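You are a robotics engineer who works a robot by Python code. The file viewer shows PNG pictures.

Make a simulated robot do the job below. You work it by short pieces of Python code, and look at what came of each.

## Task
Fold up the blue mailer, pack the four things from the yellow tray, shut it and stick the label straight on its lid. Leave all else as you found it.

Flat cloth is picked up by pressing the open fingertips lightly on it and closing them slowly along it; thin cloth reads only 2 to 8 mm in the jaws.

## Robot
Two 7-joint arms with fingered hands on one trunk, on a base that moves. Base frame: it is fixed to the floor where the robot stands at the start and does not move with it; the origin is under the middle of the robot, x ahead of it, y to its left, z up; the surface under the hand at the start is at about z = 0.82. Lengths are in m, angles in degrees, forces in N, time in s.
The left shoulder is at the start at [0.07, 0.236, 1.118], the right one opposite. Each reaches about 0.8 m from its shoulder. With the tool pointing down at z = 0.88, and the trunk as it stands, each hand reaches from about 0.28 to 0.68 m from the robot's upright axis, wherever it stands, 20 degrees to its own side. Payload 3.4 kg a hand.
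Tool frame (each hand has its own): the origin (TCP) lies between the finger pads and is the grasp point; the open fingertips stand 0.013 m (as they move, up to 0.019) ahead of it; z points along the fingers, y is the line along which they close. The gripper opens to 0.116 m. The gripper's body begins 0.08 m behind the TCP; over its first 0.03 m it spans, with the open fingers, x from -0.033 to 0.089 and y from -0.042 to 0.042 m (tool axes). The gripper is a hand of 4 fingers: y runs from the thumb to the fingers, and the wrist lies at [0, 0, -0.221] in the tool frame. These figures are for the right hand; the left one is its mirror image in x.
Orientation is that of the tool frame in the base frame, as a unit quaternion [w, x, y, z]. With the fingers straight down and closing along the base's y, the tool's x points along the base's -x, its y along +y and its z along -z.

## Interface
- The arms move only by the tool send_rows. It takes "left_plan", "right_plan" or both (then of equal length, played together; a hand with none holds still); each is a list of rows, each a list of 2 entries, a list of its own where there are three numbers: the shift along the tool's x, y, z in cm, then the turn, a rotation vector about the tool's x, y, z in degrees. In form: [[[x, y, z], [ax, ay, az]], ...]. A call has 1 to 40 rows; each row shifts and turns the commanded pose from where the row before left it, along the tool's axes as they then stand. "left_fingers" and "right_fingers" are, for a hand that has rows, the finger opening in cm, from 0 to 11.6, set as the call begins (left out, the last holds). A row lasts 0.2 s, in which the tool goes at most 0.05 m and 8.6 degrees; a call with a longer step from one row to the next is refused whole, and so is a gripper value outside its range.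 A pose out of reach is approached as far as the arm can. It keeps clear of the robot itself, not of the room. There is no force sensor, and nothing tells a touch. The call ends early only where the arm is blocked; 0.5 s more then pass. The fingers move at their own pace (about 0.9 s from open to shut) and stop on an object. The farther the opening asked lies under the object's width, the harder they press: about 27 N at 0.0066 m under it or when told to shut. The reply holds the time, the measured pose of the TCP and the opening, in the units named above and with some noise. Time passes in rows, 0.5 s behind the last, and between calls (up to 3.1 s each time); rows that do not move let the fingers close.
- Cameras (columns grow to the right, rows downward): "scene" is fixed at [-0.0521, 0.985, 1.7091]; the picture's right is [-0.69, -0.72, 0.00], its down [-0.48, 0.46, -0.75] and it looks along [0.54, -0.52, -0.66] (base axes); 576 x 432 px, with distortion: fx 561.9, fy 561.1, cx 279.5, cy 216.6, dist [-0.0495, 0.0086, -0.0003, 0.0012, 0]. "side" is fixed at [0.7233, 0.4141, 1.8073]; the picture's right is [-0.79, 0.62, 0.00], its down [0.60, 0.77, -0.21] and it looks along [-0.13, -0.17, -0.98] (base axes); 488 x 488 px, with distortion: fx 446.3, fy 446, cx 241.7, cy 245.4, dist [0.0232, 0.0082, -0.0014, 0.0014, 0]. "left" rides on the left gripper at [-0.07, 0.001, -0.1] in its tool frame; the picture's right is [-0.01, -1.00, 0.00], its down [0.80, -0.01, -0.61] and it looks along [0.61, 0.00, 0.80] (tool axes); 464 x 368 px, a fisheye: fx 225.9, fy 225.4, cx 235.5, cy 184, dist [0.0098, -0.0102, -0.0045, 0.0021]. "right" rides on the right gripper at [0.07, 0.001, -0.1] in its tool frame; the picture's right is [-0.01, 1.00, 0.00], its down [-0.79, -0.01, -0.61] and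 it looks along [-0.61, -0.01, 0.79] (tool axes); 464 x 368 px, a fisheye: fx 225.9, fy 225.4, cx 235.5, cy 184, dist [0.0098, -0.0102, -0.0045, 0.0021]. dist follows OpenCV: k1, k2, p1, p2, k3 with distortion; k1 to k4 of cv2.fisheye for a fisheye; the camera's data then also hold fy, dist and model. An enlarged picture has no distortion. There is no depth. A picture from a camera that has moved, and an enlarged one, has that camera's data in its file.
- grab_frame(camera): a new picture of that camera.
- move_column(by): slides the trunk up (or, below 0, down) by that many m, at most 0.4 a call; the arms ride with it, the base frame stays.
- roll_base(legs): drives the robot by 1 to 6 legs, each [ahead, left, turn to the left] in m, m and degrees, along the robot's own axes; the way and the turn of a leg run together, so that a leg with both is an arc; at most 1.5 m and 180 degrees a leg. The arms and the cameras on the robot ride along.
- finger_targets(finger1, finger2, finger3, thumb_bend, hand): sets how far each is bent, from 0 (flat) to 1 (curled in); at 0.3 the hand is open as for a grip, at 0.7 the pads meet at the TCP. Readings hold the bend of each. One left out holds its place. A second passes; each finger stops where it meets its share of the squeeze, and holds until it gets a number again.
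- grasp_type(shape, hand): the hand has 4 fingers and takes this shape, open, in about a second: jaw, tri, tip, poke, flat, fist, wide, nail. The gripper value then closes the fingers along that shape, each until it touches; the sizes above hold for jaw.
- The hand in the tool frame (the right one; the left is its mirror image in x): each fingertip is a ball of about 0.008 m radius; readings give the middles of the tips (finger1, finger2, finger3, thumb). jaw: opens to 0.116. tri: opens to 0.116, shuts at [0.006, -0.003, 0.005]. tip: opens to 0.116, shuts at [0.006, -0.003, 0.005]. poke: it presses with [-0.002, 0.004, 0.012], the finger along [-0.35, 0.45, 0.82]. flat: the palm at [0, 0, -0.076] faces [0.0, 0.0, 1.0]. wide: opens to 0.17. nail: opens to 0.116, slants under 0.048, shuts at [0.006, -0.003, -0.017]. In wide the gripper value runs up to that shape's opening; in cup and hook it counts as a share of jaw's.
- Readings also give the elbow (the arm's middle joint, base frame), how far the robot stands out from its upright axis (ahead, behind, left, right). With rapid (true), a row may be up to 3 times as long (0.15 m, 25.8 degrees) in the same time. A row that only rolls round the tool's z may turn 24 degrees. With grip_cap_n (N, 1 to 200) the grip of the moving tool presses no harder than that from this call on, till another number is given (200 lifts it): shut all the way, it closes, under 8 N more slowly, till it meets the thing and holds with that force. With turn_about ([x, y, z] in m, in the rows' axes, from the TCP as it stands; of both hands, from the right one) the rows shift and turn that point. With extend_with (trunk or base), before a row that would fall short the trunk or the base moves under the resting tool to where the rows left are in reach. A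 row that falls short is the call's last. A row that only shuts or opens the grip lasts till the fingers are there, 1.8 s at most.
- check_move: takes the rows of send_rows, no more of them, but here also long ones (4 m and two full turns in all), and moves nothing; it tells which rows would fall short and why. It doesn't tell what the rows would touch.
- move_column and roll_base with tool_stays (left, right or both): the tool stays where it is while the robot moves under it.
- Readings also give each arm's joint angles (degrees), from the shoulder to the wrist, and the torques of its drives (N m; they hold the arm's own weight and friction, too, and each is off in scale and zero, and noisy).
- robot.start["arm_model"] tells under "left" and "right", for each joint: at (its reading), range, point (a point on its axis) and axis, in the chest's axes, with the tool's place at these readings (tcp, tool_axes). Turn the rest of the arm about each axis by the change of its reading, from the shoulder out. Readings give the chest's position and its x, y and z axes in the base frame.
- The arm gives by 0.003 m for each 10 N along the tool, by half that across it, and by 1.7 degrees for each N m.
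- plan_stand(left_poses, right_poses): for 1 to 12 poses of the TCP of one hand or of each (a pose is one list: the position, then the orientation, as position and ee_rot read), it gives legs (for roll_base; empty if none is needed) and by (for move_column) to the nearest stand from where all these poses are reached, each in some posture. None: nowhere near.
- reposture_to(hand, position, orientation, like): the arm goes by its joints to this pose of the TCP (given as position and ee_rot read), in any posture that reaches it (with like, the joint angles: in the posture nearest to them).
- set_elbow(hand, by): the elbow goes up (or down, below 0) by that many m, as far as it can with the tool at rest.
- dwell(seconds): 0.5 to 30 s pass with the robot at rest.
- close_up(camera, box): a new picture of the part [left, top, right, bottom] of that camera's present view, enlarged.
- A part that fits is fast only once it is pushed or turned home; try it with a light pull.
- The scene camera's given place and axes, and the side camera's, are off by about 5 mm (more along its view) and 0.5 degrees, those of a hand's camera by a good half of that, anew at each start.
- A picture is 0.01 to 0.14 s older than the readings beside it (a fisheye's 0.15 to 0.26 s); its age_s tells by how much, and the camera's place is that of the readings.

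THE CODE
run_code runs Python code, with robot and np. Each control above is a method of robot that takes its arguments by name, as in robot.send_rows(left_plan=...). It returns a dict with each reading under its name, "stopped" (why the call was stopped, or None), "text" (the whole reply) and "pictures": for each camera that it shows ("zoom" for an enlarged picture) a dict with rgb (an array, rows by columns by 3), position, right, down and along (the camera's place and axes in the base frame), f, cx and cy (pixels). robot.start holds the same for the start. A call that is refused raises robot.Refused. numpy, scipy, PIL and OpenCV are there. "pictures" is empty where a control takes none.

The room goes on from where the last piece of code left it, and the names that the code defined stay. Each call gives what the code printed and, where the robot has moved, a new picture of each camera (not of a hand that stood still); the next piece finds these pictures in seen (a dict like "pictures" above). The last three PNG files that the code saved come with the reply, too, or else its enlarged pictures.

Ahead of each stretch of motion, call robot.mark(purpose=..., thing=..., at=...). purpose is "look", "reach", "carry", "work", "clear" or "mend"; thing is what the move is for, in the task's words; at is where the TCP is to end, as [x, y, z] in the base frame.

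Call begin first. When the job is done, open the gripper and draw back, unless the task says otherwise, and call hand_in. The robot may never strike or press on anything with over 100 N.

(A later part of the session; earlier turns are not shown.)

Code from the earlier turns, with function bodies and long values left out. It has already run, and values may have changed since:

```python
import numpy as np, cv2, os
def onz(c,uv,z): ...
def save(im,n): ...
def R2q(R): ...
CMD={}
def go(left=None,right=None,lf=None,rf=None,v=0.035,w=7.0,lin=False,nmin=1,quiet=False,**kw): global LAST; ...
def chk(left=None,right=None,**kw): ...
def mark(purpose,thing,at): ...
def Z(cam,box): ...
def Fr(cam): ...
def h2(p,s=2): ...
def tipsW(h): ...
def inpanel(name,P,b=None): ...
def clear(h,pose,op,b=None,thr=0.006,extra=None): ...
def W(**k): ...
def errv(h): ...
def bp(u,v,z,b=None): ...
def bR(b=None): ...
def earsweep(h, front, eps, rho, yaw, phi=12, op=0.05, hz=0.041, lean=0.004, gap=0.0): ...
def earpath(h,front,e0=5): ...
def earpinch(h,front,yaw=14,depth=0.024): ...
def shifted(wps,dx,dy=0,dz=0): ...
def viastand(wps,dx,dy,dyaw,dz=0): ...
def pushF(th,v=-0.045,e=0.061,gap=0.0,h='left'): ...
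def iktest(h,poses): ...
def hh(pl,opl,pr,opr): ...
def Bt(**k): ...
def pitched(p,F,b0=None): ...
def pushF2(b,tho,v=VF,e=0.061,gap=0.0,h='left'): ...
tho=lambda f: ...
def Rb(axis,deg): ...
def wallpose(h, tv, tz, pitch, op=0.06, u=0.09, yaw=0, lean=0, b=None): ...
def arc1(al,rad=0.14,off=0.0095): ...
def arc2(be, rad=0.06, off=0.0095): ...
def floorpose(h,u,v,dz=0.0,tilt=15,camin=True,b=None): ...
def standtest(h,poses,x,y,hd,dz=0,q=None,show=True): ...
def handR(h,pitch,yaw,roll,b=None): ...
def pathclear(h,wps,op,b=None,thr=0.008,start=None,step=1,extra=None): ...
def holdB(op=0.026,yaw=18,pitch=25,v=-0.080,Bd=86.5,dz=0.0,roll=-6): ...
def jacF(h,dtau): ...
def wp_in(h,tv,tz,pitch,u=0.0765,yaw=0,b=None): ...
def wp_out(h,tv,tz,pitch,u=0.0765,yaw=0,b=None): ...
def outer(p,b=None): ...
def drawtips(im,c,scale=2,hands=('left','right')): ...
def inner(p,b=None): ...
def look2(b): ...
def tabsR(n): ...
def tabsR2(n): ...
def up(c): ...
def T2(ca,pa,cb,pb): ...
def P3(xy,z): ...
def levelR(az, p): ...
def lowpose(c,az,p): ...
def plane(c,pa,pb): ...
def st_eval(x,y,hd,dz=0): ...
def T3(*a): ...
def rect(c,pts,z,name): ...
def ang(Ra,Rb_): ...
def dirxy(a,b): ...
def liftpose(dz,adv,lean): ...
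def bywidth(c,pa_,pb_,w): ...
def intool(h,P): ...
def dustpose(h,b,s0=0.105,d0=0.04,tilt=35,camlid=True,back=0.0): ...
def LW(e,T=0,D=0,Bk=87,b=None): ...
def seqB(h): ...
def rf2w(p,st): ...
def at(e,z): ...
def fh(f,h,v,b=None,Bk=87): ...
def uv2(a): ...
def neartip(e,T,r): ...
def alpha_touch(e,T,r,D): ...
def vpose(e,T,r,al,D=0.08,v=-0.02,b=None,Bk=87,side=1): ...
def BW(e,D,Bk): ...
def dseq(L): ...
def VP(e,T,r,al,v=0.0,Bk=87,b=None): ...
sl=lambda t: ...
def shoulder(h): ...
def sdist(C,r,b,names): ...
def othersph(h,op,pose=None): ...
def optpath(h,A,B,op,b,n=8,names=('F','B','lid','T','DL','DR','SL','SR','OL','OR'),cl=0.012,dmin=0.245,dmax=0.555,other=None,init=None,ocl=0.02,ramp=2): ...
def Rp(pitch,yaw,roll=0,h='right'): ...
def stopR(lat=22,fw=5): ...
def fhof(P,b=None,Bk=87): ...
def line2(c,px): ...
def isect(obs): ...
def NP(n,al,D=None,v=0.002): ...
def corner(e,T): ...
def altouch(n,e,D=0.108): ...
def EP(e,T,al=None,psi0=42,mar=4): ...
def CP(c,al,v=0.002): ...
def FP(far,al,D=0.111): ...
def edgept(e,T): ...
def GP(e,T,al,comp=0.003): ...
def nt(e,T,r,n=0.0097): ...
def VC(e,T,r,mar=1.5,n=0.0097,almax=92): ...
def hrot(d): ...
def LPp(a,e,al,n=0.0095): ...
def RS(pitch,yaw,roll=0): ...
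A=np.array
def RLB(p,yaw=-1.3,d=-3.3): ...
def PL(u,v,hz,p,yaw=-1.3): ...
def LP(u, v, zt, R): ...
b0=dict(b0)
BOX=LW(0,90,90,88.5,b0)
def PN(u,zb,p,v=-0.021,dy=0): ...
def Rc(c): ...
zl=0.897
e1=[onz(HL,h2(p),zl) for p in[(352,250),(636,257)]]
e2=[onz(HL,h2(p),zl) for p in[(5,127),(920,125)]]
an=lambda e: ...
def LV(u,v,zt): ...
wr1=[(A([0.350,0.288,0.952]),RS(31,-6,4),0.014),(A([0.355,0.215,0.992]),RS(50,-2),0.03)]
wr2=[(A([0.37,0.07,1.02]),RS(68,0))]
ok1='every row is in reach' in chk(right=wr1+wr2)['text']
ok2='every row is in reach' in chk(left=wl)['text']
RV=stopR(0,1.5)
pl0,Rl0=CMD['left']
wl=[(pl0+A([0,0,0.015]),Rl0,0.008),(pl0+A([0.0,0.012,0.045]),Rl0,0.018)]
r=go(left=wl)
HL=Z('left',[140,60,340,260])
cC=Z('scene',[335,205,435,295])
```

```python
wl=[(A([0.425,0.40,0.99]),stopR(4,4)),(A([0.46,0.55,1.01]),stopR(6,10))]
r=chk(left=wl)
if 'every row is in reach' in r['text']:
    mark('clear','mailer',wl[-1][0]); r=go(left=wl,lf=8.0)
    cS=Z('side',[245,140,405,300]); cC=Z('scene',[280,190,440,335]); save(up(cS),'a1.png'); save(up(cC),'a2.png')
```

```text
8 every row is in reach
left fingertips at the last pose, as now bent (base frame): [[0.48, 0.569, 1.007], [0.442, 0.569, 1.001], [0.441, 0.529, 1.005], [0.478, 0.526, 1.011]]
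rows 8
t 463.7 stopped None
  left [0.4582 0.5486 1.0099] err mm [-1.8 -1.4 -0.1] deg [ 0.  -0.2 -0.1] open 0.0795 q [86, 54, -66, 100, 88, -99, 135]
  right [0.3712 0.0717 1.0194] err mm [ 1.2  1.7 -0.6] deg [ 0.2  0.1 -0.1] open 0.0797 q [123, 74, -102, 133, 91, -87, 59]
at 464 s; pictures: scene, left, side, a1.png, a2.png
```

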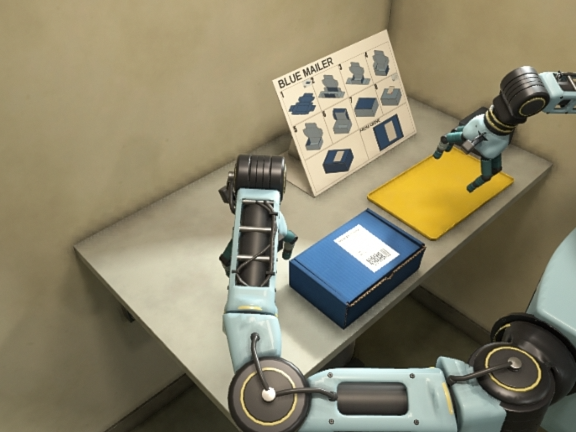

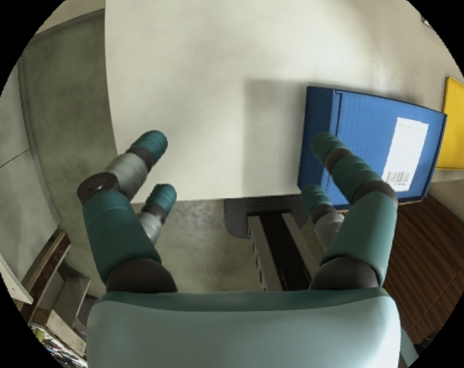

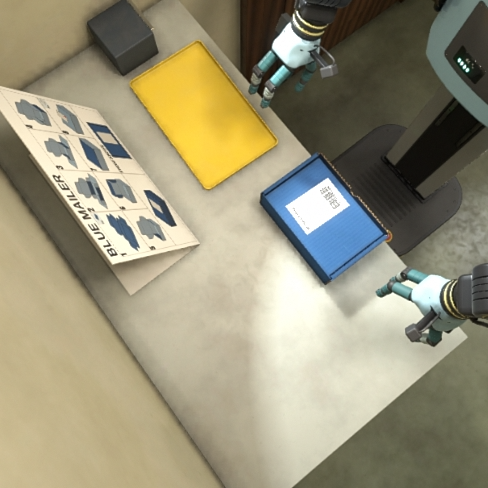

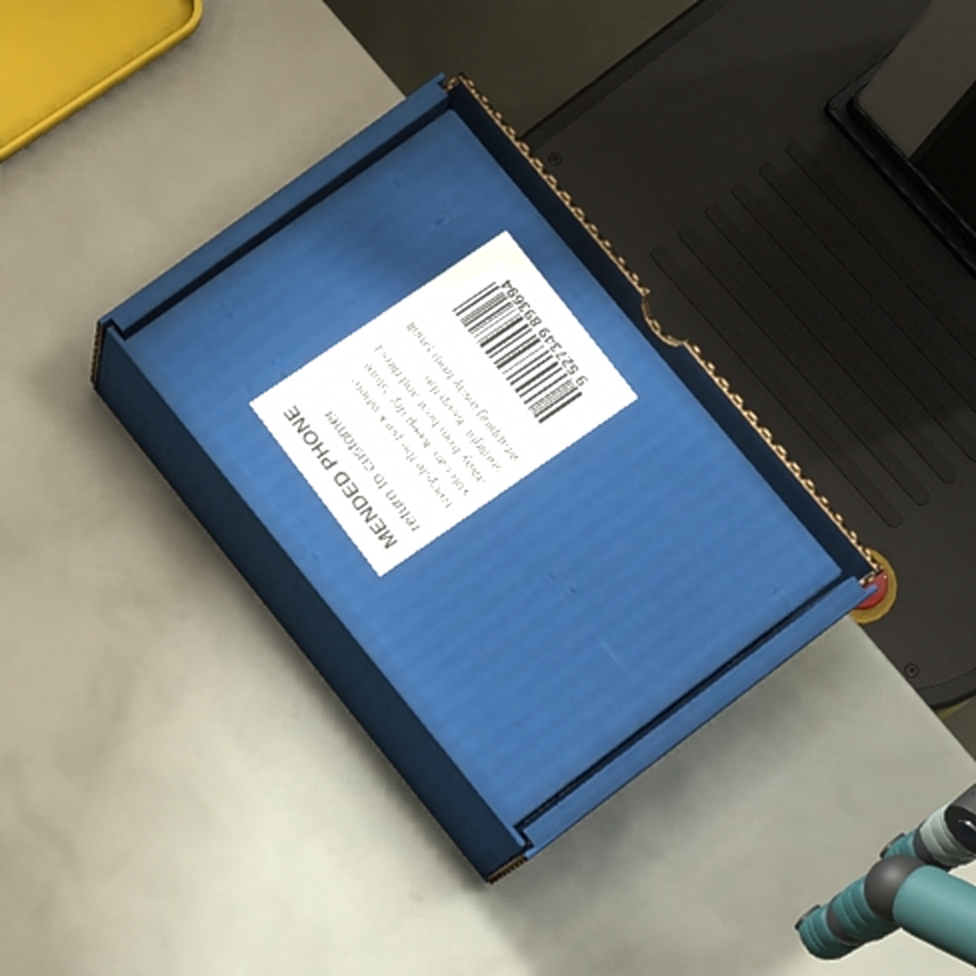

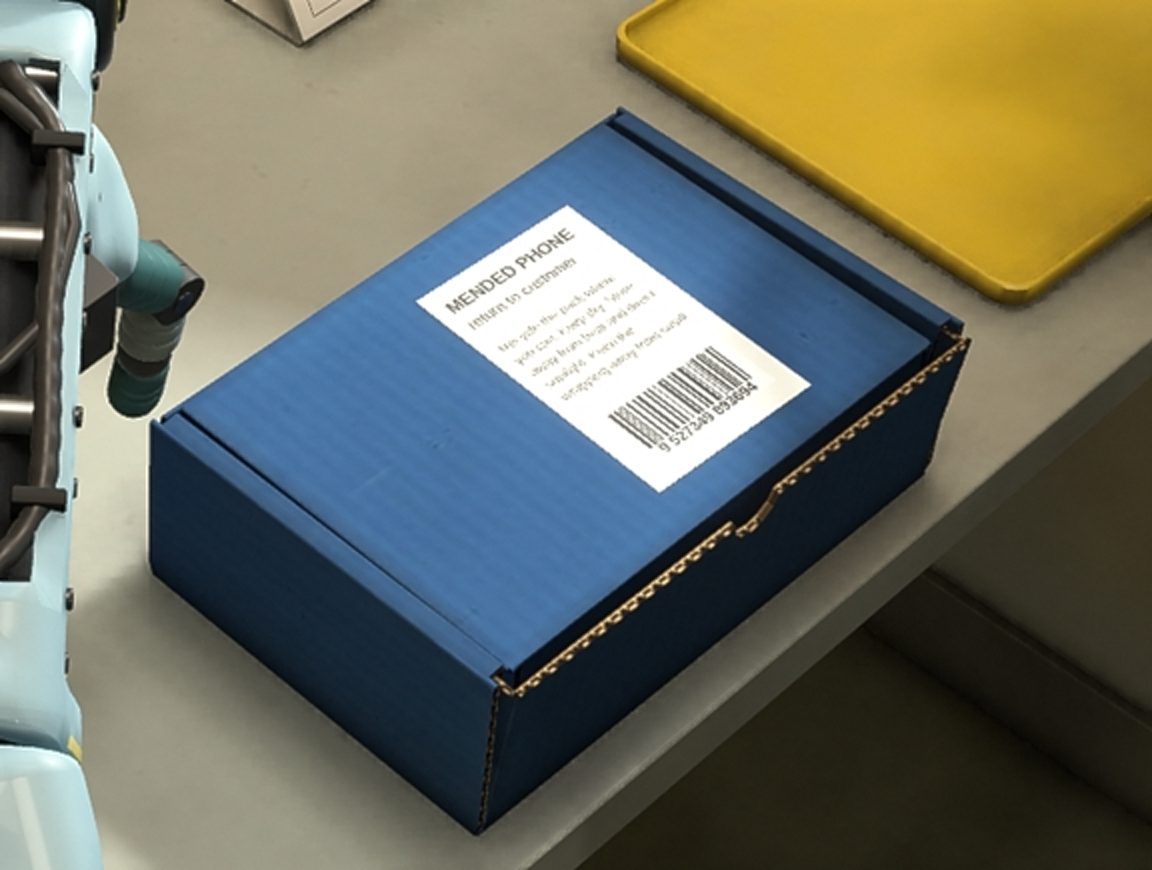

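```python
Q=[T3((cS,a),(cC,b))[0] for a,b in [((380,577),(416,301)),((249,403),(568,205)),((507,230),(811,384)),((638,398),(659,492))]]
for q in Q: print(q,np.round(inpanel('base',q,b0),4))
ya=lambda a,b: np.degrees(np.arctan2(*(a-b)[1::-1]))
print('label yaw',ya(Q[0],Q[3]),ya(Q[1],Q[2]),ya(Q[0],Q[1])-90,ya(Q[3],Q[2])-90)
Lq=[T3((cS,a),(cC,b))[0] for a,b in [((452,110),(932,341)),((841,574),(513,668)),((103,318),(620,108)),((442,73),(962,322)),((877,590),(494,686)),((527,858),(151,423))]]
for q in Lq: print(q,np.round(inpanel('base',q,b0),4))
print('lid front edge',ya(Lq[1],Lq[0])-90,'box sides',ya(Lq[2],Lq[3]),ya(Lq[5],Lq[4]))
c1=Z('scene',[325,280,375,330]); c2=Z('scene',[400,225,440,265]); save(up(c1),'a1.png'); save(up(c2),'a2.png')
st=robot.start['pictures']['side']['rgb'] if 'pictures' in robot.start else None
now=Fr('side')['rgb']
if st is not None: save(cv2.resize(np.hstack([st,now]),None,fx=1.5,fy=1.5),'a3.png')
```

```text
[0.4789 0.3252 0.8975] [0.1322 0.013  0.076 ]
[0.475  0.249  0.8974] [ 0.13   -0.0632  0.0759]
[0.3613 0.2552 0.8944] [ 0.0162 -0.0595  0.0729]
[0.3653 0.331  0.8939] [0.0185 0.0164 0.0724]
label yaw -2.922774801994093 -3.1212169597878003 -2.9299046406097204 -3.0207221086905776
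[0.3463 0.2075 0.893 ] [ 0.0022 -0.1075  0.0715]
[0.3503 0.4216 0.8922] [0.0016 0.1066 0.0707]
[0.4962 0.1937 0.8975] [ 0.1524 -0.118   0.076 ]
[0.3423 0.1959 0.8975] [-0.0015 -0.1192  0.076 ]
[0.3469 0.434  0.8971] [-0.0021  0.119   0.0756]
[0.5018 0.4308 0.895 ] [0.1528 0.1191 0.0735]
lid front edge -1.0703244196203627 box sides -0.8189871991924254 -1.1834759113168507
at 464 s; pictures: a1.png, a2.png, a3.png
```

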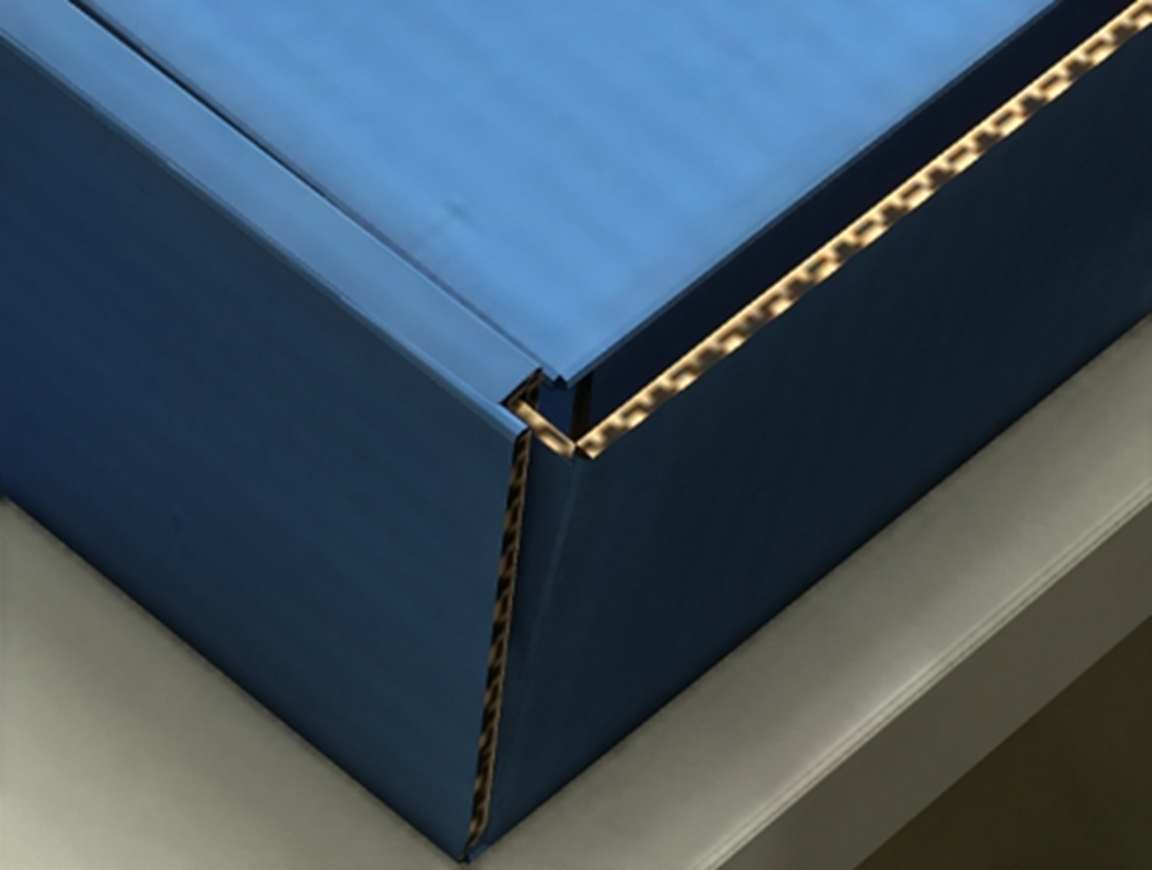

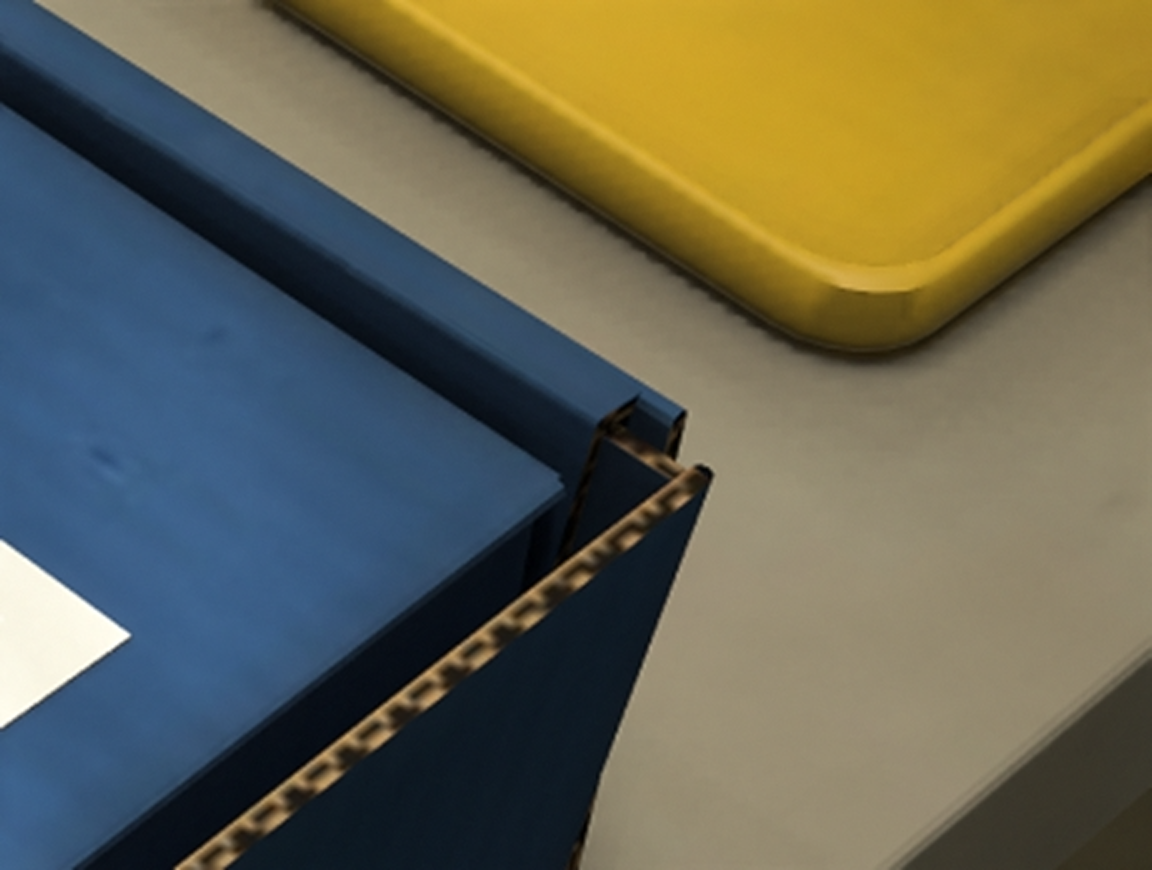

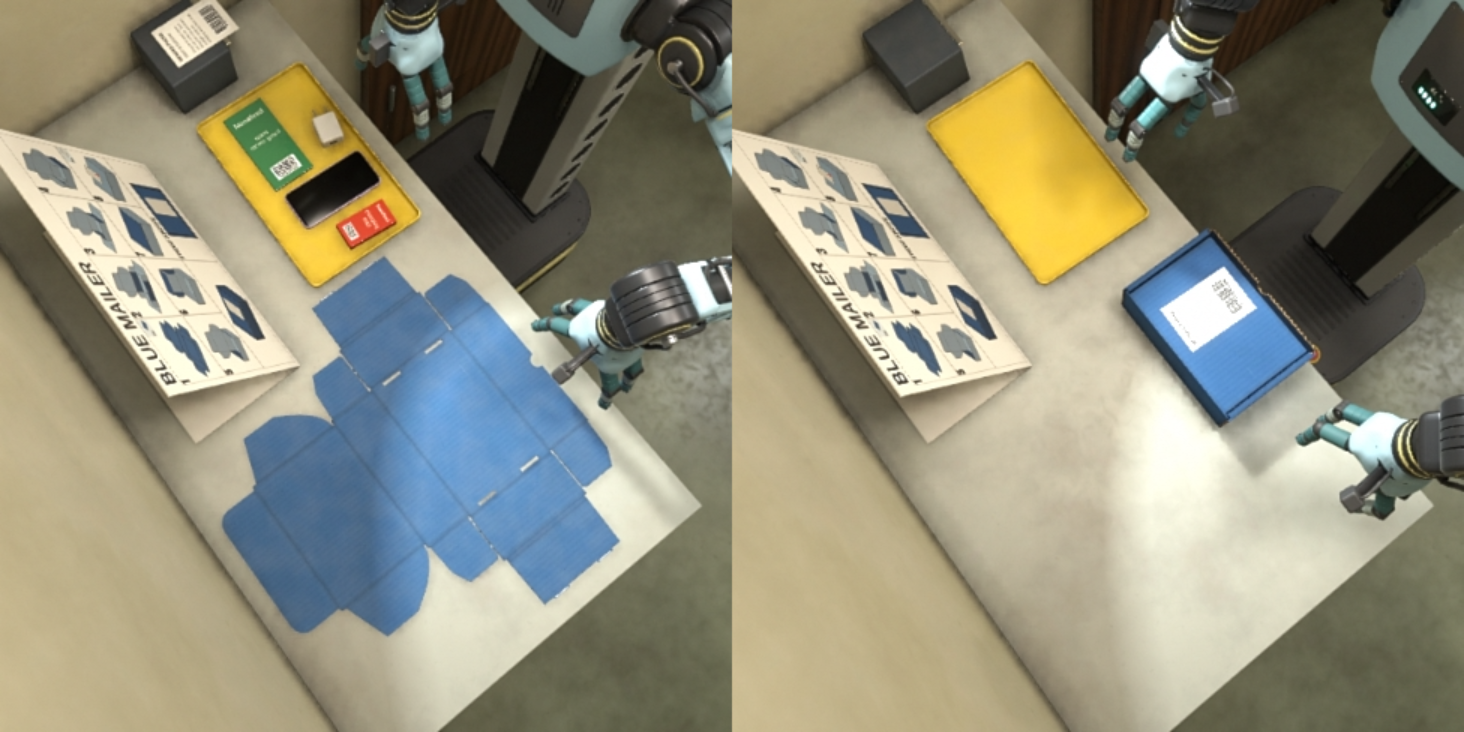

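Request:
hand_in()

```text
Handed in.
```

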